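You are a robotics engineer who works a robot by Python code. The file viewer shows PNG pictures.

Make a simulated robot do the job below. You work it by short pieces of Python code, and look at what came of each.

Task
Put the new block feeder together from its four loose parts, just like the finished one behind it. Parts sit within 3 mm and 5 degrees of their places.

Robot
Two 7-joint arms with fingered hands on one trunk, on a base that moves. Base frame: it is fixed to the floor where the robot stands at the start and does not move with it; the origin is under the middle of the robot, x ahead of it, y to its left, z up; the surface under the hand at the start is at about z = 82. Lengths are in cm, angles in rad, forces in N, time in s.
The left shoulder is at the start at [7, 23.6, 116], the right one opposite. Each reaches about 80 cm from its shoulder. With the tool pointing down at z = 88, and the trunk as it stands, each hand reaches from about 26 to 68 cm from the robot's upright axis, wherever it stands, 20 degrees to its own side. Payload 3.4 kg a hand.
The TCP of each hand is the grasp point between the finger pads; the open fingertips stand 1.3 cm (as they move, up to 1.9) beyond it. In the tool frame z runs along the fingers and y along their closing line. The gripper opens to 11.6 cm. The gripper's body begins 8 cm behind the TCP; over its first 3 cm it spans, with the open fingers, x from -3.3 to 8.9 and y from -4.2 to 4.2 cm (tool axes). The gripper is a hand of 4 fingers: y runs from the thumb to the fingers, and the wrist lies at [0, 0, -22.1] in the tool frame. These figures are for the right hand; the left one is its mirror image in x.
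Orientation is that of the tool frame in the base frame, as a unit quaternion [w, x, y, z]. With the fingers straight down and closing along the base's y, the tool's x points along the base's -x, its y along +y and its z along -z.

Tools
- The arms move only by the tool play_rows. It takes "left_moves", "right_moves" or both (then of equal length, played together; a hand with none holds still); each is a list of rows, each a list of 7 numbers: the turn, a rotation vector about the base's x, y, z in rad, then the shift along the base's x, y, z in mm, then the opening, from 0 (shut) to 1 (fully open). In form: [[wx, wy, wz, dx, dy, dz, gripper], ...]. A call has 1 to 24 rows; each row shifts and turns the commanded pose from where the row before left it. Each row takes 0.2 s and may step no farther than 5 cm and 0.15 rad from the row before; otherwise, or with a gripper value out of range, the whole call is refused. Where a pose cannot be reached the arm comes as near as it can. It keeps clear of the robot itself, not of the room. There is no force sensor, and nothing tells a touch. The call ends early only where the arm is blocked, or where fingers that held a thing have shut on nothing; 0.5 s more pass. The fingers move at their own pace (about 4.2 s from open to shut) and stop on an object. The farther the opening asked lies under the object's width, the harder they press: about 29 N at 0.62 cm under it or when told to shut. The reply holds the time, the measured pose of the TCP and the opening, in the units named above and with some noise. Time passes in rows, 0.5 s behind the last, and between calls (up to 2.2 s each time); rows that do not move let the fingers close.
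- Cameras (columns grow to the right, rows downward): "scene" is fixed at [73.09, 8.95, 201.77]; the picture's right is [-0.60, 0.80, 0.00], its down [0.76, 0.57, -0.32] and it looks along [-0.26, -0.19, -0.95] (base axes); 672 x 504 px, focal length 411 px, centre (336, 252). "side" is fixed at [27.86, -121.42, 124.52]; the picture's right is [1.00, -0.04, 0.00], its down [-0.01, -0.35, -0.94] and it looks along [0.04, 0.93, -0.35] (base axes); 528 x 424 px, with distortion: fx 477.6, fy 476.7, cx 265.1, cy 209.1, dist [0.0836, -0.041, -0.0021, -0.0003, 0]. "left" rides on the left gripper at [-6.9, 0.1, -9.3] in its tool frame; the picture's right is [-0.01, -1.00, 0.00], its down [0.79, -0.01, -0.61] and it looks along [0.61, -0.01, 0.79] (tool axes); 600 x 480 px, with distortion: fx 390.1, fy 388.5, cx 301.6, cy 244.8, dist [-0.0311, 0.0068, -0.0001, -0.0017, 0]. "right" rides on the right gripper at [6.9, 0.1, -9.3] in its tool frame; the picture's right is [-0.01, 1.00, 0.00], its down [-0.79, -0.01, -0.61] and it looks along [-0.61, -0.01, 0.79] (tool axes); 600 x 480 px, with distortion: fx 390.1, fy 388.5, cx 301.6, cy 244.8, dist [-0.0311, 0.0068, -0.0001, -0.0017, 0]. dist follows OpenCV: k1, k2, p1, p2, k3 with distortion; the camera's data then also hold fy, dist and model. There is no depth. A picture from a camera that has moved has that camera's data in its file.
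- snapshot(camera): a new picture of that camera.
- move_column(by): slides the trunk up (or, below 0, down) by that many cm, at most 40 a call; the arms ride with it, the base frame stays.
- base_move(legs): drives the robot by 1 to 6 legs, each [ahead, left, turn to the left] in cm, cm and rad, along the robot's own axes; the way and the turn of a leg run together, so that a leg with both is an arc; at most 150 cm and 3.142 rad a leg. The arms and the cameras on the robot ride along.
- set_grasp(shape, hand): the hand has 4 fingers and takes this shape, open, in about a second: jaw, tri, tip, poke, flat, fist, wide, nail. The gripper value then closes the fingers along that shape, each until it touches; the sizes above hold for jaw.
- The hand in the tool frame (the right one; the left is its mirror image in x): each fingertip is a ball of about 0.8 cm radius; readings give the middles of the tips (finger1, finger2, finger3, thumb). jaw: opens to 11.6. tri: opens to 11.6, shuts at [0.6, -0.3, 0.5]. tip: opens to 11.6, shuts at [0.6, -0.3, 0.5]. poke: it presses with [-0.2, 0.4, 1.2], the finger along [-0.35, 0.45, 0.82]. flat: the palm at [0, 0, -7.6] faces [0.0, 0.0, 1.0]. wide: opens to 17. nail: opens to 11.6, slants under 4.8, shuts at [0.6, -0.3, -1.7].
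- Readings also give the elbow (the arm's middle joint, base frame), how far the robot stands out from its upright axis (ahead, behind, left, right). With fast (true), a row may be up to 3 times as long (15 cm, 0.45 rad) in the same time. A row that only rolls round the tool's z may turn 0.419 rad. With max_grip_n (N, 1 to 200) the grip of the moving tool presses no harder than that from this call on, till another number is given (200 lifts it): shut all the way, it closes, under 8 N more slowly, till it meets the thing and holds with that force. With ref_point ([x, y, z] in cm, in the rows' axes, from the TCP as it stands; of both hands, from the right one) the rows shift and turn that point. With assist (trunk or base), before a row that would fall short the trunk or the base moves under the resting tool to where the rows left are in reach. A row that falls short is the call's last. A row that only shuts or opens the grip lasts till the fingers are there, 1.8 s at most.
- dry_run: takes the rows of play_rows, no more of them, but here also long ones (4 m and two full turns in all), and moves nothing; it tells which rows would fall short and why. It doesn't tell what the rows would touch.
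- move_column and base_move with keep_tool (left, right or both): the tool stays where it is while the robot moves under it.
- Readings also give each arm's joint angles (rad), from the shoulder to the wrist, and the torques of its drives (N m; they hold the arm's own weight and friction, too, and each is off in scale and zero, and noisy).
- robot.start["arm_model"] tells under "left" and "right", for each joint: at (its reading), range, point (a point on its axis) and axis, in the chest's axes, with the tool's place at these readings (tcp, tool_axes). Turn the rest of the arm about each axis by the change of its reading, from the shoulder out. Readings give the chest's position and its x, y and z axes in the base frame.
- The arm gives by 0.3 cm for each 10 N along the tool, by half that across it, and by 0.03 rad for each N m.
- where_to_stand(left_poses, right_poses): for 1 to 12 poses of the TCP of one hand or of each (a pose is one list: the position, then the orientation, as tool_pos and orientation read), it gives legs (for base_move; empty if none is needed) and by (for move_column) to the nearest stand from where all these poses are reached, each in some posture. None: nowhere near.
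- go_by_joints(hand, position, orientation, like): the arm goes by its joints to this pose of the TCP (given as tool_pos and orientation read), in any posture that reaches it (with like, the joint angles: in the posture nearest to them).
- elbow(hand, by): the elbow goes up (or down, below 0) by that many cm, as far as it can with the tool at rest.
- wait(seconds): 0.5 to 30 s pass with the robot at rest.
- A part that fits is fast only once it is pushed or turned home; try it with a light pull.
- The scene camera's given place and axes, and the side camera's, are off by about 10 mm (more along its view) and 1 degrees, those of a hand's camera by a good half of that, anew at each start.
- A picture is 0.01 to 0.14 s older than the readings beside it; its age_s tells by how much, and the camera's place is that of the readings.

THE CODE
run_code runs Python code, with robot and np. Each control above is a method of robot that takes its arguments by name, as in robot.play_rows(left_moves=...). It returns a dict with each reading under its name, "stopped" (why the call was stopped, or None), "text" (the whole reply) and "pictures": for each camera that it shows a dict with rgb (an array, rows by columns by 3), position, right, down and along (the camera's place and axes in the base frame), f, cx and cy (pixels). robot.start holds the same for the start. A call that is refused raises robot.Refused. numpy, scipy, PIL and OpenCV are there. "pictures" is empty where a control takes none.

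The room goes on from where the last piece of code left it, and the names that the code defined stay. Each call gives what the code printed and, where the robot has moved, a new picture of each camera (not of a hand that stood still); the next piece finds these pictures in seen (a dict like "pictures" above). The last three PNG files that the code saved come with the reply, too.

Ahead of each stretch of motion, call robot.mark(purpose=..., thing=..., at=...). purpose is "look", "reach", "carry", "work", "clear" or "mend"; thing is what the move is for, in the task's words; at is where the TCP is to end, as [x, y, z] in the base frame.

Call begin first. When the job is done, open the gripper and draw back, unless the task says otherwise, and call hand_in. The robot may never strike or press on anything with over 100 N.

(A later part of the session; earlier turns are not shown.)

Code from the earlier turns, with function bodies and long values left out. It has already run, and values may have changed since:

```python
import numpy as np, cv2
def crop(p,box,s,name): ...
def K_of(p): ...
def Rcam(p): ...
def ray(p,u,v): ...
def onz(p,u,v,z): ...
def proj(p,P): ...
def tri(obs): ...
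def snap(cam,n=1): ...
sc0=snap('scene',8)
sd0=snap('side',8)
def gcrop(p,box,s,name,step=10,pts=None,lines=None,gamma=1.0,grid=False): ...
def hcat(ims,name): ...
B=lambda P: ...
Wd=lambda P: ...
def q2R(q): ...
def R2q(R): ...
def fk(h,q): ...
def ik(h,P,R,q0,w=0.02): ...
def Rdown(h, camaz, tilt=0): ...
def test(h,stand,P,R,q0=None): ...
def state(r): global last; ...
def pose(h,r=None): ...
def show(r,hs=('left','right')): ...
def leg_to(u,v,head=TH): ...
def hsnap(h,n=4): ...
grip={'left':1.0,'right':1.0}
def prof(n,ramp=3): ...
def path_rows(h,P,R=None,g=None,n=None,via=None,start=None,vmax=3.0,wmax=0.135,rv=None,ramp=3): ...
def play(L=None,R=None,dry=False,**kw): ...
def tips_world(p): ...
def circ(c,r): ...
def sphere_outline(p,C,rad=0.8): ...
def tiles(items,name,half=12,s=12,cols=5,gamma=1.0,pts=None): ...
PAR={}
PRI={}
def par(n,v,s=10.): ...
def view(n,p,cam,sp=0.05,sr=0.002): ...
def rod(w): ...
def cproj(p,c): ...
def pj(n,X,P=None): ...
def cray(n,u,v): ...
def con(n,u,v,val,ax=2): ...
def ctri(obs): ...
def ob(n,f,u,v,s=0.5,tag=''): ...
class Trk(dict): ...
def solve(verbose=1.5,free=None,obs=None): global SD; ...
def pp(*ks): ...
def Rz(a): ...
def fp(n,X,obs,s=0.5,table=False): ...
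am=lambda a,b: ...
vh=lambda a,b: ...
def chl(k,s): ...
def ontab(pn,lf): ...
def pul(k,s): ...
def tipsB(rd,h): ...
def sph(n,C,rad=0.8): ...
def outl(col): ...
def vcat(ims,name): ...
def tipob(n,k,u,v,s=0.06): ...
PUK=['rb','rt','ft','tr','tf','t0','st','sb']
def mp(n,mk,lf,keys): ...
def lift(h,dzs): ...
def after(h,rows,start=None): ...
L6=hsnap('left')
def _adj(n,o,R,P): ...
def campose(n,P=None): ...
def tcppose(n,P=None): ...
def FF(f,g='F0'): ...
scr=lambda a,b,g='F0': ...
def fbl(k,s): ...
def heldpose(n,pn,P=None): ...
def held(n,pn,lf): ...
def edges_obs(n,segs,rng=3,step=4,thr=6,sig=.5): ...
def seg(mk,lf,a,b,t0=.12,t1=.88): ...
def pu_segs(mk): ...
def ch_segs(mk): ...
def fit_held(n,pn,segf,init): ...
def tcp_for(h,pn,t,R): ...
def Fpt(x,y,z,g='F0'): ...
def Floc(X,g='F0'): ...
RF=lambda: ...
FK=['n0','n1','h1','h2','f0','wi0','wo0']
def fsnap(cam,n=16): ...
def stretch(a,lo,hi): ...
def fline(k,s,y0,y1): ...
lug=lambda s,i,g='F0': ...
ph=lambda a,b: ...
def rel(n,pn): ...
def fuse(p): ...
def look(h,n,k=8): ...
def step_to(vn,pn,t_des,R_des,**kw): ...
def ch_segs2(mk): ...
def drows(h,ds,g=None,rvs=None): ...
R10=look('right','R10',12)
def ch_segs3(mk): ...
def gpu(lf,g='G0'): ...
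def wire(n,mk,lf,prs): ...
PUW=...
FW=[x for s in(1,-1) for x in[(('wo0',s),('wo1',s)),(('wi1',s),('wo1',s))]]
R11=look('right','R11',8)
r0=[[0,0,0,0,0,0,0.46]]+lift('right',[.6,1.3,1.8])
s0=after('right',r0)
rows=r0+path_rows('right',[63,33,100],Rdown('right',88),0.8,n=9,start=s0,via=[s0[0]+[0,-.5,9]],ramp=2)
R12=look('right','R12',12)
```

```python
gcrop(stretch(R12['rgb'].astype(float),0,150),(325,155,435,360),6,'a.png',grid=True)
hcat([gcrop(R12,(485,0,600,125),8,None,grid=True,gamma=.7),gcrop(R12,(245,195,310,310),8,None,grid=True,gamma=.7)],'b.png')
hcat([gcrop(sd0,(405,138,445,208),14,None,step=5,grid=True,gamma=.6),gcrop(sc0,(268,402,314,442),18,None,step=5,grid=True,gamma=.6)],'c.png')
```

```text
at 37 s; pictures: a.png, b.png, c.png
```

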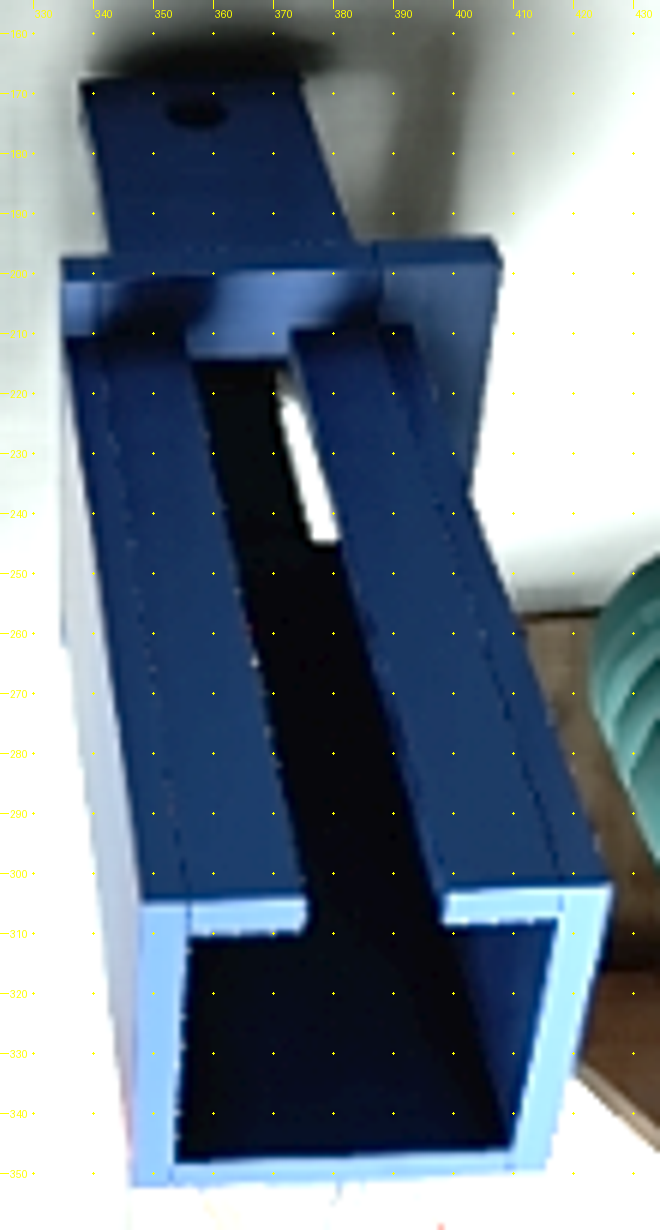

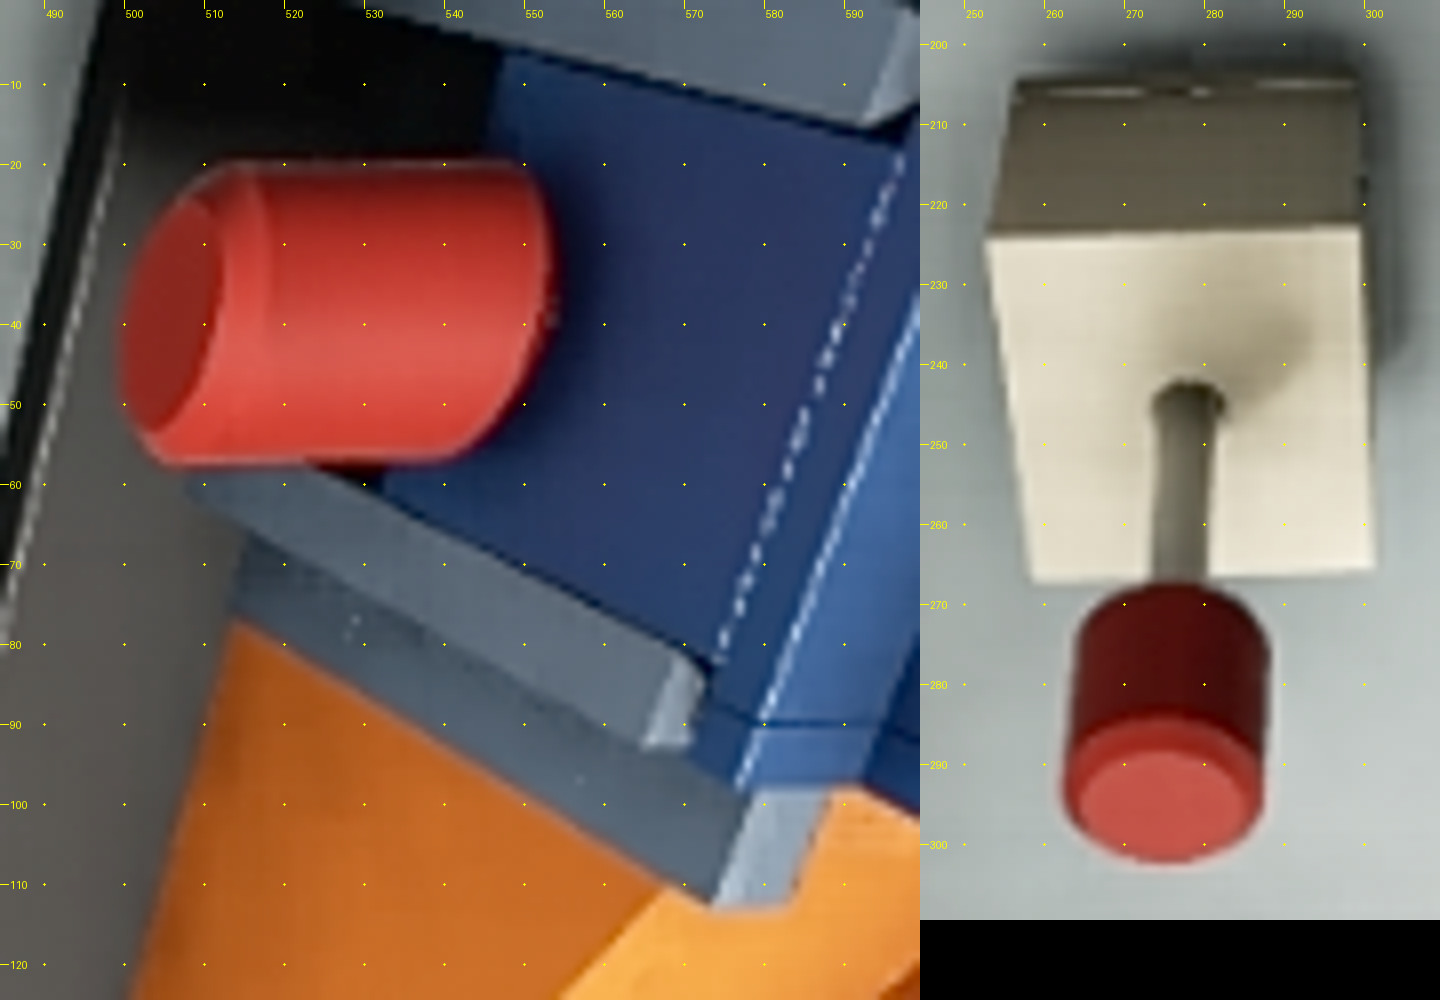

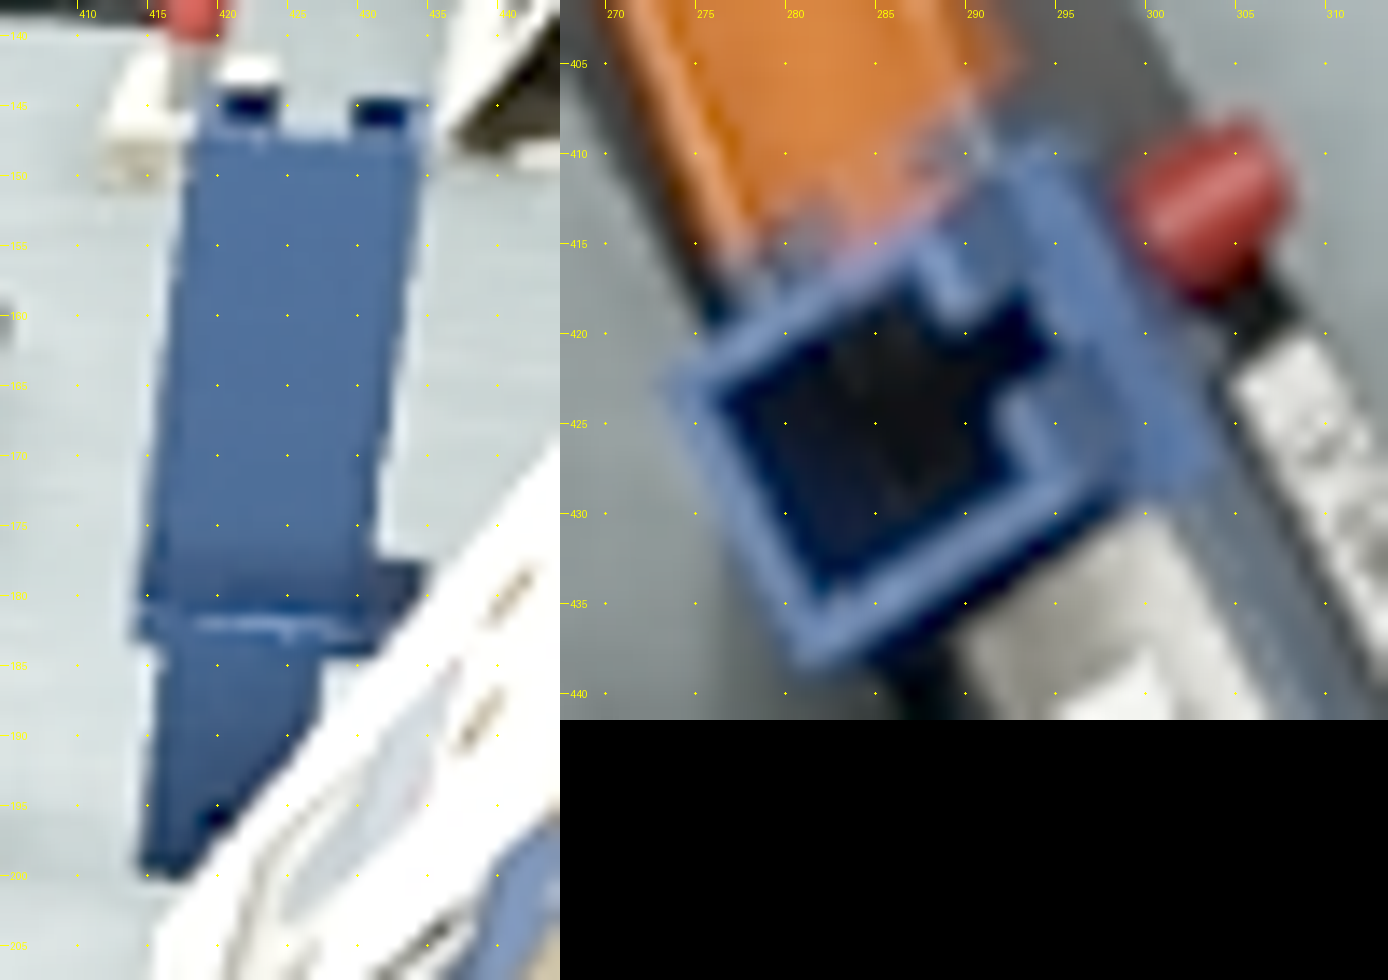

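```python
ob('R12',scr(1,0),238.3,89.8,.4);ob('R12',scr(-1,0),146.3,93.6,.4)
for a,b,x,y in[(-1,1,252.3,224.3),(1,1,299.5,222.7),(1,-1,301.5,265.6),(-1,-1,258.3,267.3)]:ob('R12',ph(a,b),x,y,.4,'ph')
par('mg',[1.9,1.9,13.8,.6,4.2,4.6,2.65,3.0,-1.5,1.5,0,.8],[.5,.5,1,.3,1,1,.3,1,.5,.5,.5,.5]);par('mg0',[67.3,23.9,0],[2,2,.2]);par('mgG',[0,3.0,85.8],[.02,1,1])
def mgl(k,a,b=1):
    def f(P):
        tx,ty,H,ww,z0,z1,fy,fe,l0,l1,hx,hz=P['mg'];fx=fe if a>0 else -tx;lx=l1 if a>0 else l0
        return np.array(dict(t=(a*tx,b*ty,H),tb=(a*tx,b*ty,z1),w=(a*ww,ty,H),wb=(a*ww,ty,z1),f1=(fx,b*fy,z1),f0=(fx,b*fy,z0),l0=(lx,b*fy,0),l1=(lx,b*fy,z0),li=(lx,b*(fy-.45),0),h=(hx,b*fy,hz))[k])
    return f
mT=lambda lf:ontab('mg0',lf)
mG=lambda lf:FF(lambda P:np.array(lf(P))@Rz(np.pi/2).T+P['mgG'],'G0')
for v,k,a,b,x,y in[('R12','t',-1,1,347.8,304.5),('R12','t',1,1,426.6,301.4),('R12','t',1,-1,416,349.2),('R12','t',-1,-1,346.3,352.2),('R12','w',-1,1,375.8,303.6),('R12','w',1,1,398.6,302.5),('R12','tb',-1,1,335.5,210.7),('R12','tb',1,1,393,208.4),('R12','wb',-1,1,355.3,210),('R12','wb',1,1,372.7,209),('R12','f0',-1,1,334.6,197.3),('R12','f1',-1,1,335,201.2),('R12','f0',1,1,406.6,194),('R12','f1',1,1,408.3,198),('R12','l0',-1,1,337.8,167.7),('R12','l0',1,1,374.3,166.3),('R12','h',1,1,357.2,173.2),
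 ('sd','t',-1,-1,417.8,147.2),('sd','t',1,-1,434.8,147.8),('sd','f0',-1,-1,413.8,183.3),('sd','l0',-1,-1,414.3,200.2),('sd','h',1,-1,420.3,196.3),('sd','l1',-1,-1,415.9,183.7),('sd','l1',1,-1,427.7,184.5),
 ('sc','t',-1,-1,306.8,340.7),('sc','t',1,-1,293.5,349.7),('sc','t',1,1,301.7,364),('sc','t',-1,1,315.3,355)]:ob(v,mT(mgl(k,a,b)),x,y,.5,'mg'+k)
def lseg(lf,a,b): return lambda P:np.array([lf(*a)(P),lf(*b)(P)])
def ontab(pn,lf): return lambda P:np.r_[P[pn][:2],P['zt']]+np.array(lf(P))@Rz(P[pn][2]).T
ob('R12',mT(lseg(mgl,('l0',-1,1),('l1',-1,1))),342.4,195,.4);ob('R12',mT(lseg(mgl,('l0',1,1),('l1',1,1))),383.6,194,.4)
for v,k,a,b,x,y in[('R12','f1',-1,1,576.8,98.2),('R12','l0',1,1,547.3,5.5),('R12','l0',-1,1,532,60.5),('R12','l1',1,1,597.8,17.5),('R12','l1',-1,1,574,82.5),('R12','tb',-1,1,592,98),('sc','t',-1,-1,273,422.3),('sc','t',1,-1,281.3,438.8),('sc','t',-1,1,288.6,413.8),('sc','t',1,1,296.8,428.8)]:ob(v,mG(mgl(k,a,b)),x,y,.6,'mG'+k)
for k,s,x,y in[('wo0',-1,573,113.2),('wi0',-1,583.5,113)]:ob('R12',FF(fbl(k,s),'G0'),x,y,.6,'G'+k)
PRI['lug']=(np.array([2.7,1,1.6,89.7,4.6,5.2]),np.ones(6))
for i,x,y in[(0,564.5,93),(1,569,80.8),(2,592,15.5),(3,596.8,1)]:ob('R12',lug(-1,i,'G0'),x,y,.7,'Glug')
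solve(1.2);pp('F0','G0','fb','lug','mg','mg0','mgG','ph','v_R12')
print('pin top',ctri([('R12',274.7,295.2),('sd',397.3,167.3),('sc',321.5,332.5)]))
print('holder hole',ctri([('R12',278,245),('R7',376,383)]))
X,e=ctri([('R12',505.8,39),('sc',306.8,411)]);print('sample knob end',Floc(X,'G0'),e)
```

```text
rms 0.7310924658133244 n 298
  res 230 R10 wi0 [206.  244.8] [ 1.57 -0.03]
  res 236 R10 lug [447.5 187. ] [-1.27 -0.24]
F0 [56.054, 40.477, -0.009] +- [0.035, 0.046, 0.002]
G0 [79.531, 33.266, -0.006] +- [0.064, 0.064, 0.003]
fb [88.149, 89.955, 2.099, 1.602, 11.072, 0.537, 0.563, 1.048, 1.243] +- [0.079, 0.073, 0.012, 0.009, 0.125, 0.006, 0.007, 0.007, 0.009]
lug [2.694, 0.963, 1.564, 89.624, 4.445, 5.017] +- [0.015, 0.012, 0.013, 0.074, 0.033, 0.033]
mg [2.001, 1.981, 13.881, 0.589, 4.443, 5.021, 2.733, 2.967, -1.415, 1.406, -0.03, 1.095] +- [0.012, 0.019, 0.054, 0.015, 0.041, 0.045, 0.031, 0.029, 0.02, 0.021, 0.039, 0.077]
mg0 [67.343, 23.958, 0.006] +- [0.048, 0.071, 0.004]
mgG [-0.003, 3.03, 85.684] +- [0.019, 0.027, 0.101]
ph [60.915, 21.389, -0.008, 1.817, 2.215, 84.898] +- [0.046, 0.075, 0.005, 0.012, 0.017, 0.079]
v_R12 [-0.03, -0.031, -0.008, -0.0, 0.001, -0.0] +- [0.037, 0.038, 0.042, 0.002, 0.001, 0.001]
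pin top (array([60.93, 21.35, 90.39]), [[0.2, -0.6], [-0.1, -0.1], [-0.1, -0.1]])
holder hole (array([60.92, 21.51, 84.95]), [[-0.2, 0.1], [0.2, -0.2]])
sample knob end [-4.88  3.01 86.39] [[0.8, -1.1], [-0.0, -0.3]]
at 37 s; pictures: none, as the robot has not moved
```

```python
L12=look('left','L12',12)
o=fit_held('L12','h_pu',pu_segs,[3.3,0,-3.4,0.02,-.03,0]);rel('L12','h_pu')
def quiet(*a,**k):
    import io,contextlib
    with contextlib.redirect_stdout(io.StringIO()) as so: solve(*a,**k)
    return so.getvalue().strip()
for nm,sg in dict(rear=[seg(gpu,pul,('tr',1),('tr',-1),.3,.7)],front=[seg(gpu,pul,('tf',1),('tf',-1),.3,.7)],body=[seg(gpu,pul,('rt',1),('t0',1),.45,.6)]).items():
    PAR['gp']=np.array([10.13]);o=edges_obs('sc',sg,1.5,step=.5);quiet(free=['gp'],obs=o);print(nm,PAR['gp'])
gcrop(L12,(315,190,395,290),12,'a.png',step=5,grid=True,lines=wire('L12',FF,fbl,FW))
gcrop(L12,(0,0,600,480),2,'b.png',step=50)
```

```text
L12 rms 0.38296411368705885 n 66 [3.469, 0.066, -3.428] [ 0.61 -1.55 -0.13] sd [0.01 0.01 0.02] [0.11 0.16 0.09]
part in feeder frame [-3.092, 21.679, 97.512] rot about u,v,z (deg) [ 1.61  0.65 -1.96]
rear [10.01]
front [10.13]
body [10.13]
at 37 s; pictures: a.png, b.png
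```

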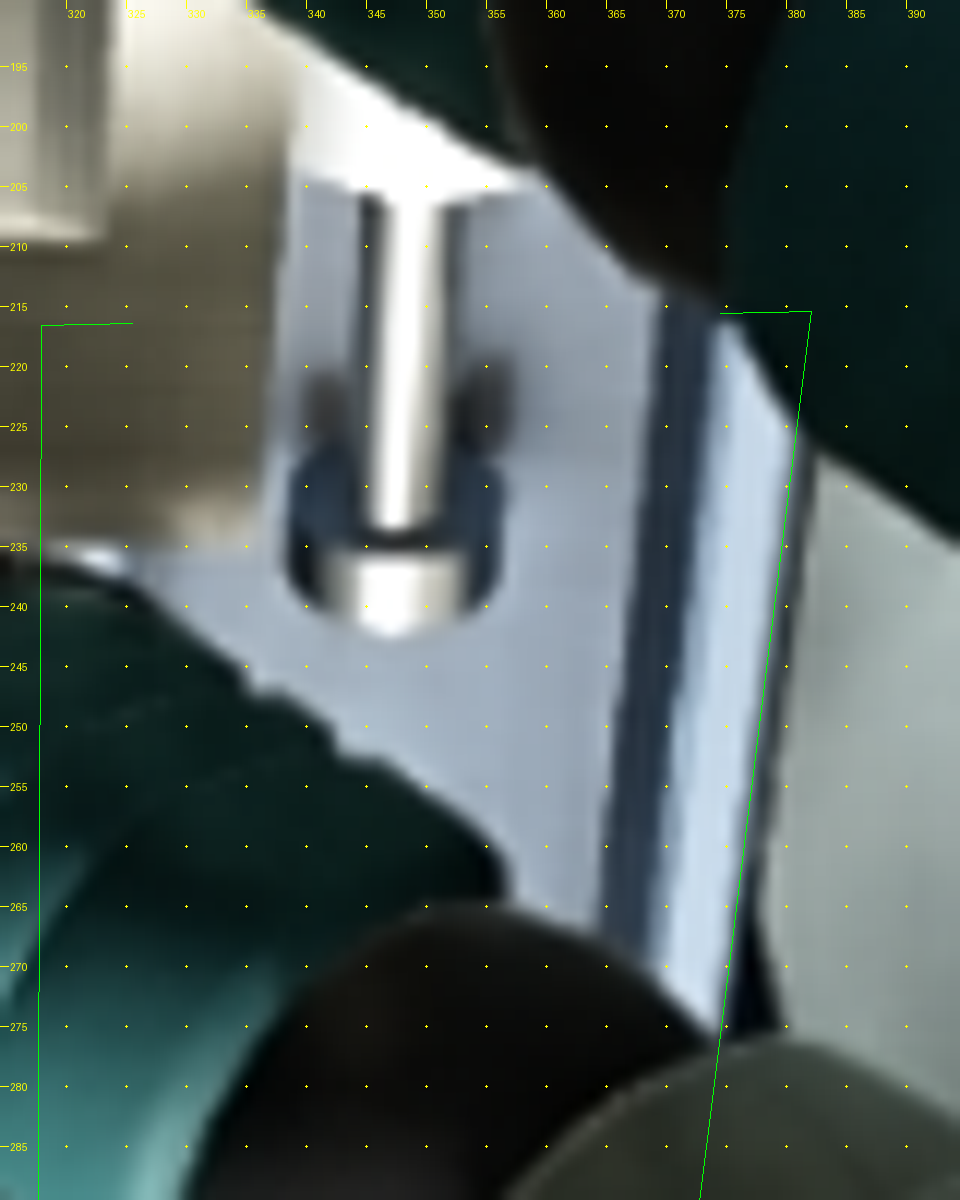

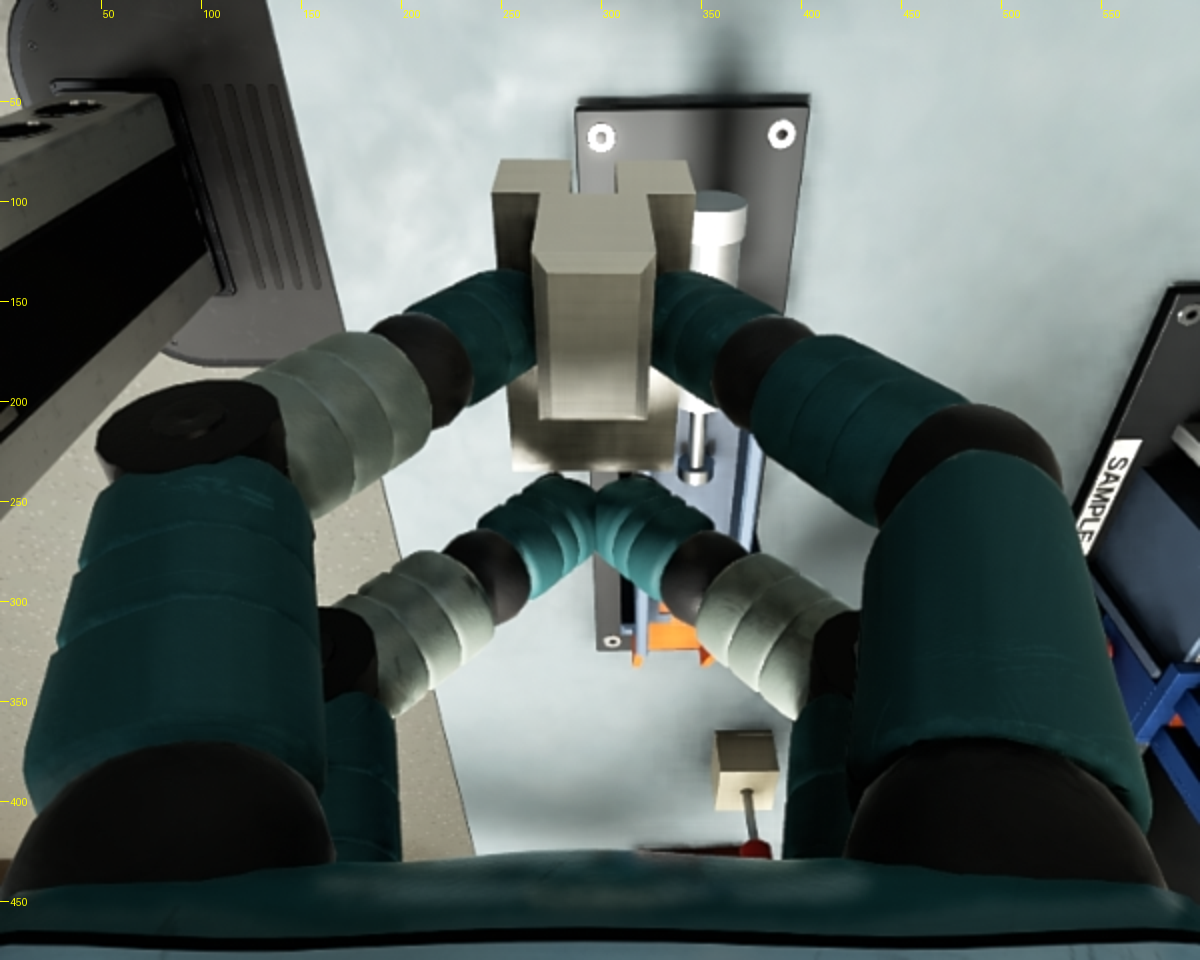

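```python
for v,a,b,x,y in[('L12',-1,1,299.9,68.7),('L12',1,1,390.4,66.9)]:pass
tiles([(L12,299.9,68.7),(L12,390.4,66.9),(L12,305.7,320)],'a.png')
def mag_grasp():
    R=Rdown('right',np.degrees(PAR['mg0'][2]),-50);c=mT(lambda P:[0,0,P['mg'][2]-2.6])(PAR);return c-0.45*R[:,2],R
Pg,Rg=mag_grasp();print(Pg,Rg)
Lr=step_to('L12','h_pu',Fpt(0,10.1,91.8),RF(),n=16,via=[tcppose('L12')[0]+[2.5,-11,0]])
Rr=path_rows('right',Pg+[-2,0,5.3],Rg,0.62,n=16)
play(Lr,Rr,dry=True)
```

```text
[67.   23.96 93.59] [[ 0.64  0.01  0.77]
 [ 0.   -1.    0.  ]
 [ 0.77 -0.   -0.64]]
every row is in reach
left fingertips at the last pose, as now bent (base frame): [[69.2, 25.3, 94.9], [68.5, 21.5, 95.2], [69.6, 21.0, 95.2], [71.7, 24.2, 94.8]]
right fingertips at the last pose, as now bent (base frame): [[68.7, -7.5, 100.2], [66.4, -6.6, 97.2], [70.4, 3.4, 97.2], [72.6, 2.5, 100.1]]
at 37 s; pictures: scene, side, a.png
```

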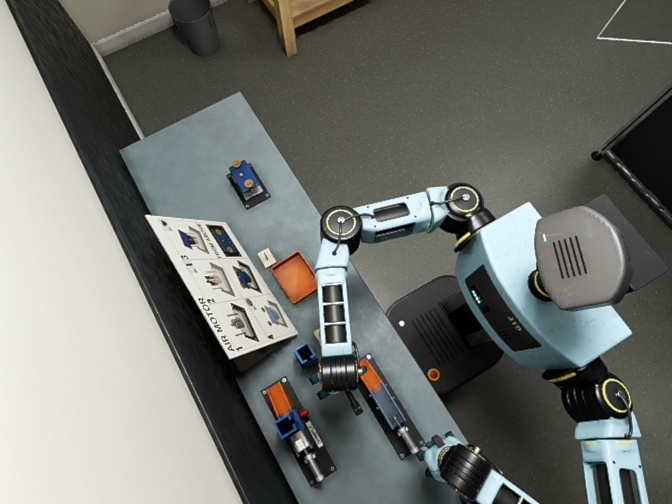

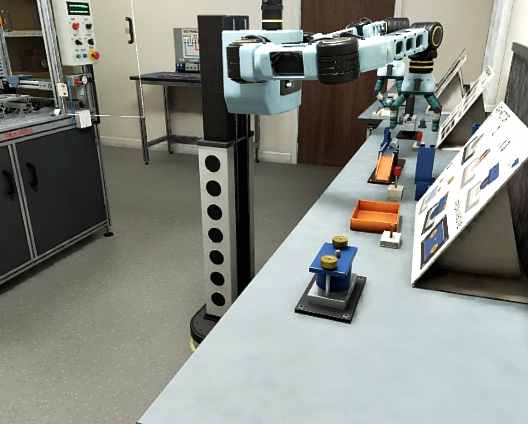

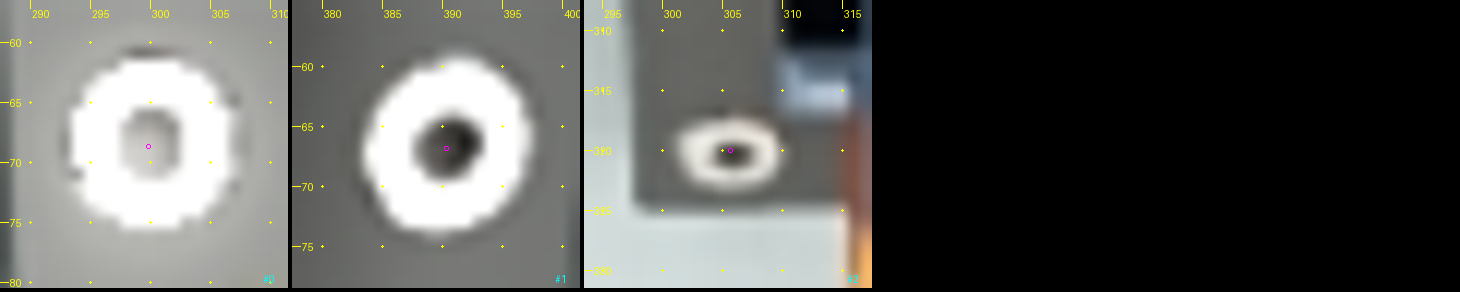

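```python
for a,b,x,y in[(-1,1,300,68.5),(1,1,390.4,66.6),(-1,0,305.8,320.2)]:ob('L12',scr(a,b),x,y,.3,'screw')
robot.mark(purpose='carry',thing='pusher (left hand); right hand reaches for the magazine',at=Wd(after('left',Lr)[0]).tolist())
r=play(Lr,Rr)
L13=look('left','L13',12);R13=look('right','R13',12)
o=fit_held('L13','h_pu',pu_segs,PAR['h_pu'].copy());rel('L13','h_pu')
FW2=FW+[x for s in(1,-1) for x in[(('wi0',s),('wi1',s)),(('f0',s),('f1',s))]]+[(('f1',1),('f1',-1))]
gcrop(L13,(205,0,385,140),8,'a.png',grid=True,lines=wire('L13',FF,fbl,FW2),gamma=.7)
gcrop(R13,(190,190,410,410),5,'b.png',grid=True,gamma=.7)
```

```text
t 41.5 stopped None base [14.35 40.28] -0.419 chest z 116.09
left [56.29 47.28 95.38] x [-0.008, -1.0, 0.028] z [0.01, -0.028, -1.0] w 0.97 q [1.761, 0.62, -1.728, 1.948, -1.45, 1.442, 1.34] 
   tips [[-1.88, 1.39, 0.37], [1.97, 0.58, 0.23], [1.91, -0.54, 0.24], [-1.87, -1.29, 0.52]] tq [11.48, 0.28, 5.46, -0.09, 0.08, -0.1, 0.04]
right [64.91 23.88 99.06] x [0.638, 0.003, 0.77] z [0.77, 0.003, -0.638] w 7.3 q [1.326, 0.969, -1.429, 2.33, -2.569, 1.403, -0.209] 
   tips [[1.9, 4.45, 0.56], [-1.84, 4.33, 0.53], [-1.9, -4.37, 0.42], [1.73, -4.39, 0.53]] tq [8.18, 0.41, 5.45, 0.46, -0.65, -0.24, 0.15]
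L13 rms 0.6444799000490554 n 66 [3.491, 0.076, -3.419] [ 0.84 -1.73  0.24] sd [0.01 0.01 0.01] [0.12 0.14 0.09]
part in feeder frame [0.121, 10.131, 91.783] rot about u,v,z (deg) [0.04 0.31 0.34]
at 42 s; pictures: scene, right, left, side, a.png, b.png
```

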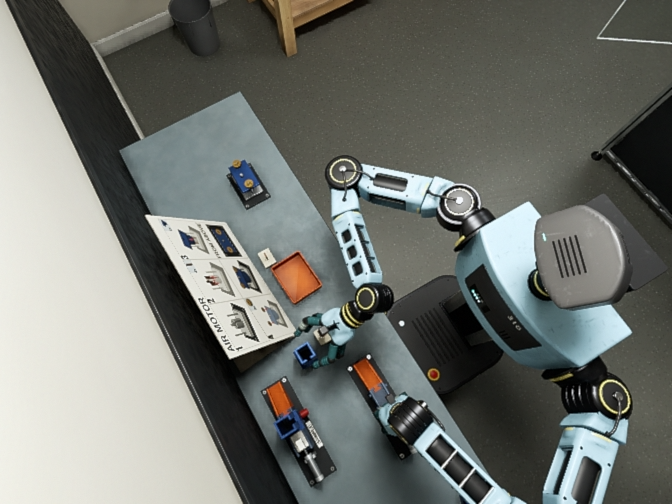

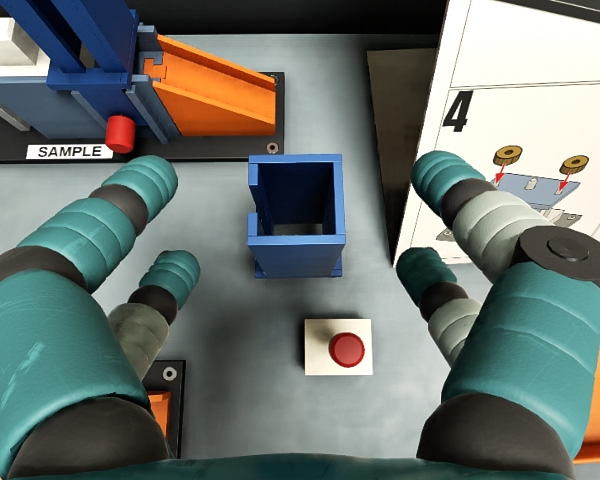

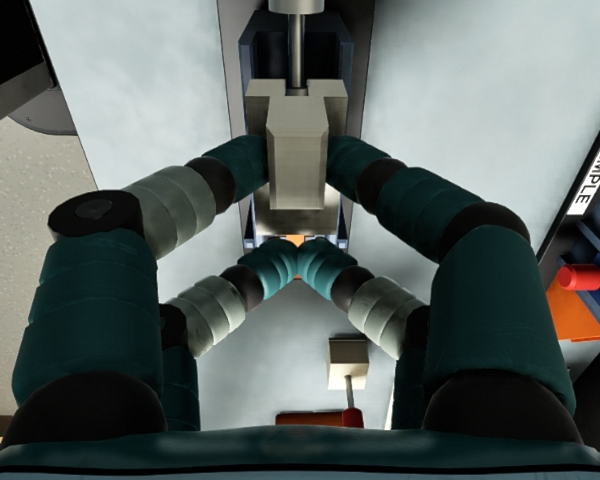

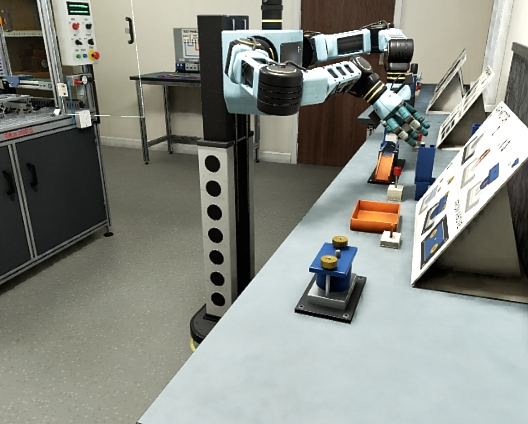

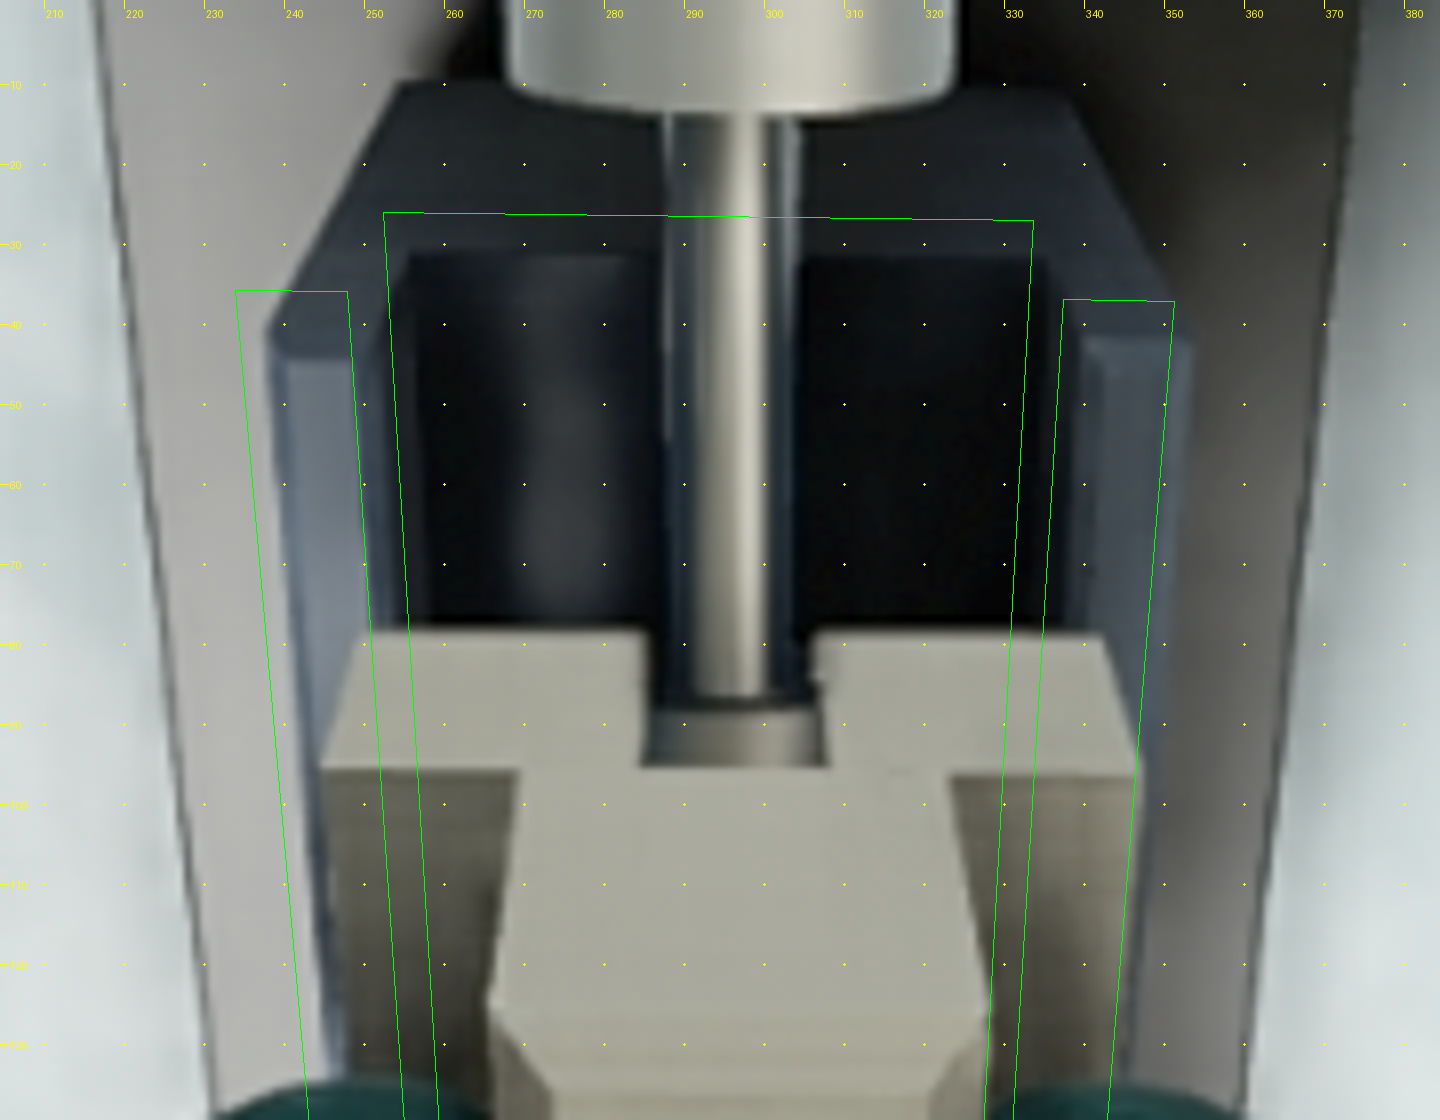

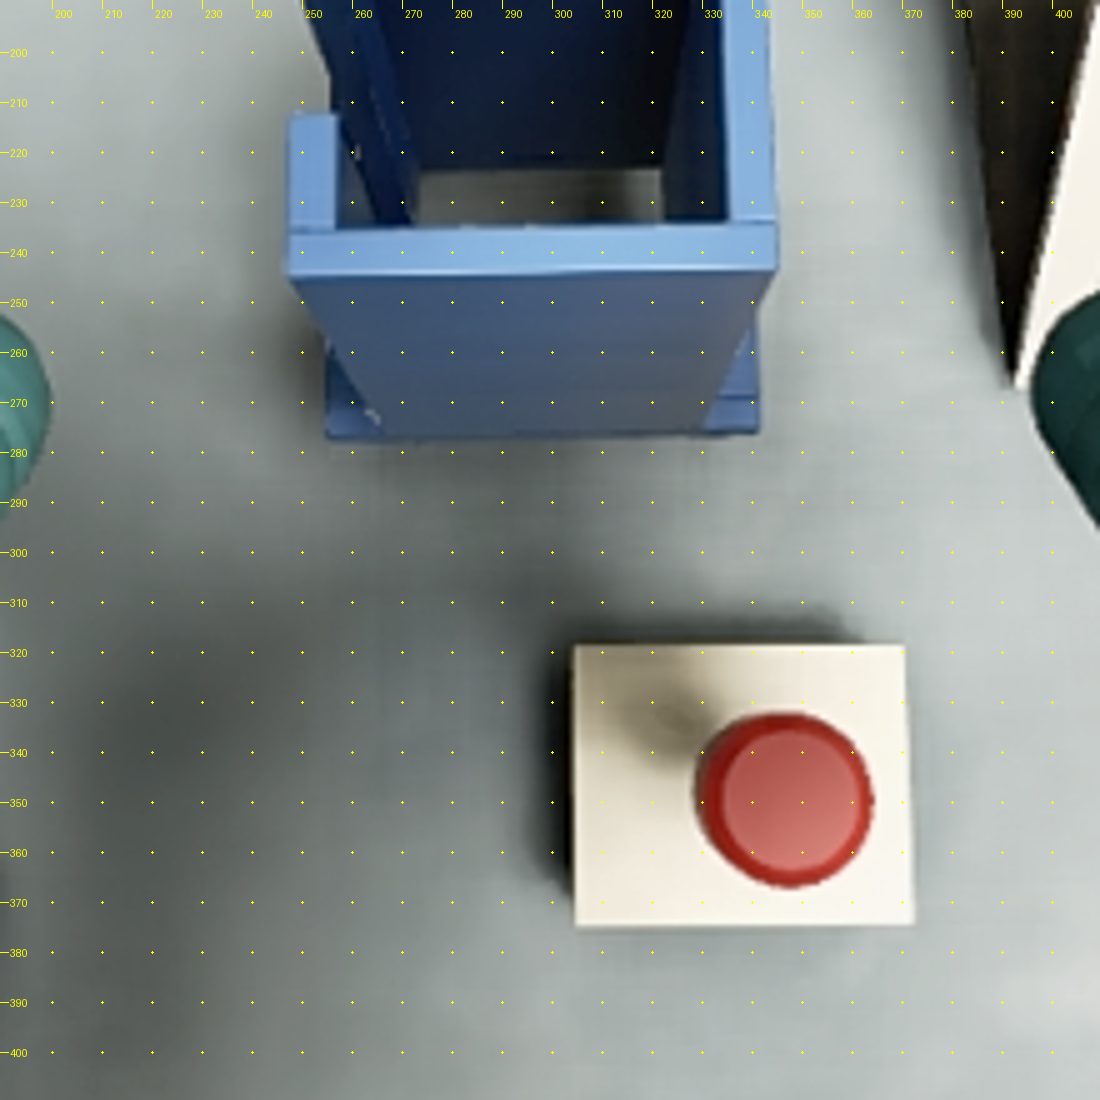

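```python
PAR['gp']=np.array([10.1])
MGP=[('t',a,b) for a in(1,-1) for b in(1,-1)]+[('tb',a,1) for a in(1,-1)]+[('f1',a,b) for a in(1,-1) for b in(1,-1)]+[('f0',a,1) for a in(1,-1)]+[('l0',a,1) for a in(1,-1)]
gcrop(R13,(0,0,190,170),7.5,'a.png',grid=True,gamma=.65,pts=[pj('R13',mG(mgl(*k))(PAR))[0] for k in MGP]+mp('R13',gpu,pul,PUK)+mp('R13',lambda f:FF(f,'G0'),fbl,FK))
gcrop(L13,(230,195,365,290),10,'b.png',grid=True,gamma=.8,pts=mp('L13',FF,fbl,FK)+[pj('L13',lug(s,0)(PAR))[0] for s in(1,-1)])
tiles([(R13,274,147.5),(R13,170,374),(R13,249,155),(R13,342,154),(R13,248,186),(R13,274.5,79)],'c.png')
```

```text
at 42 s; pictures: a.png, b.png, c.png
```

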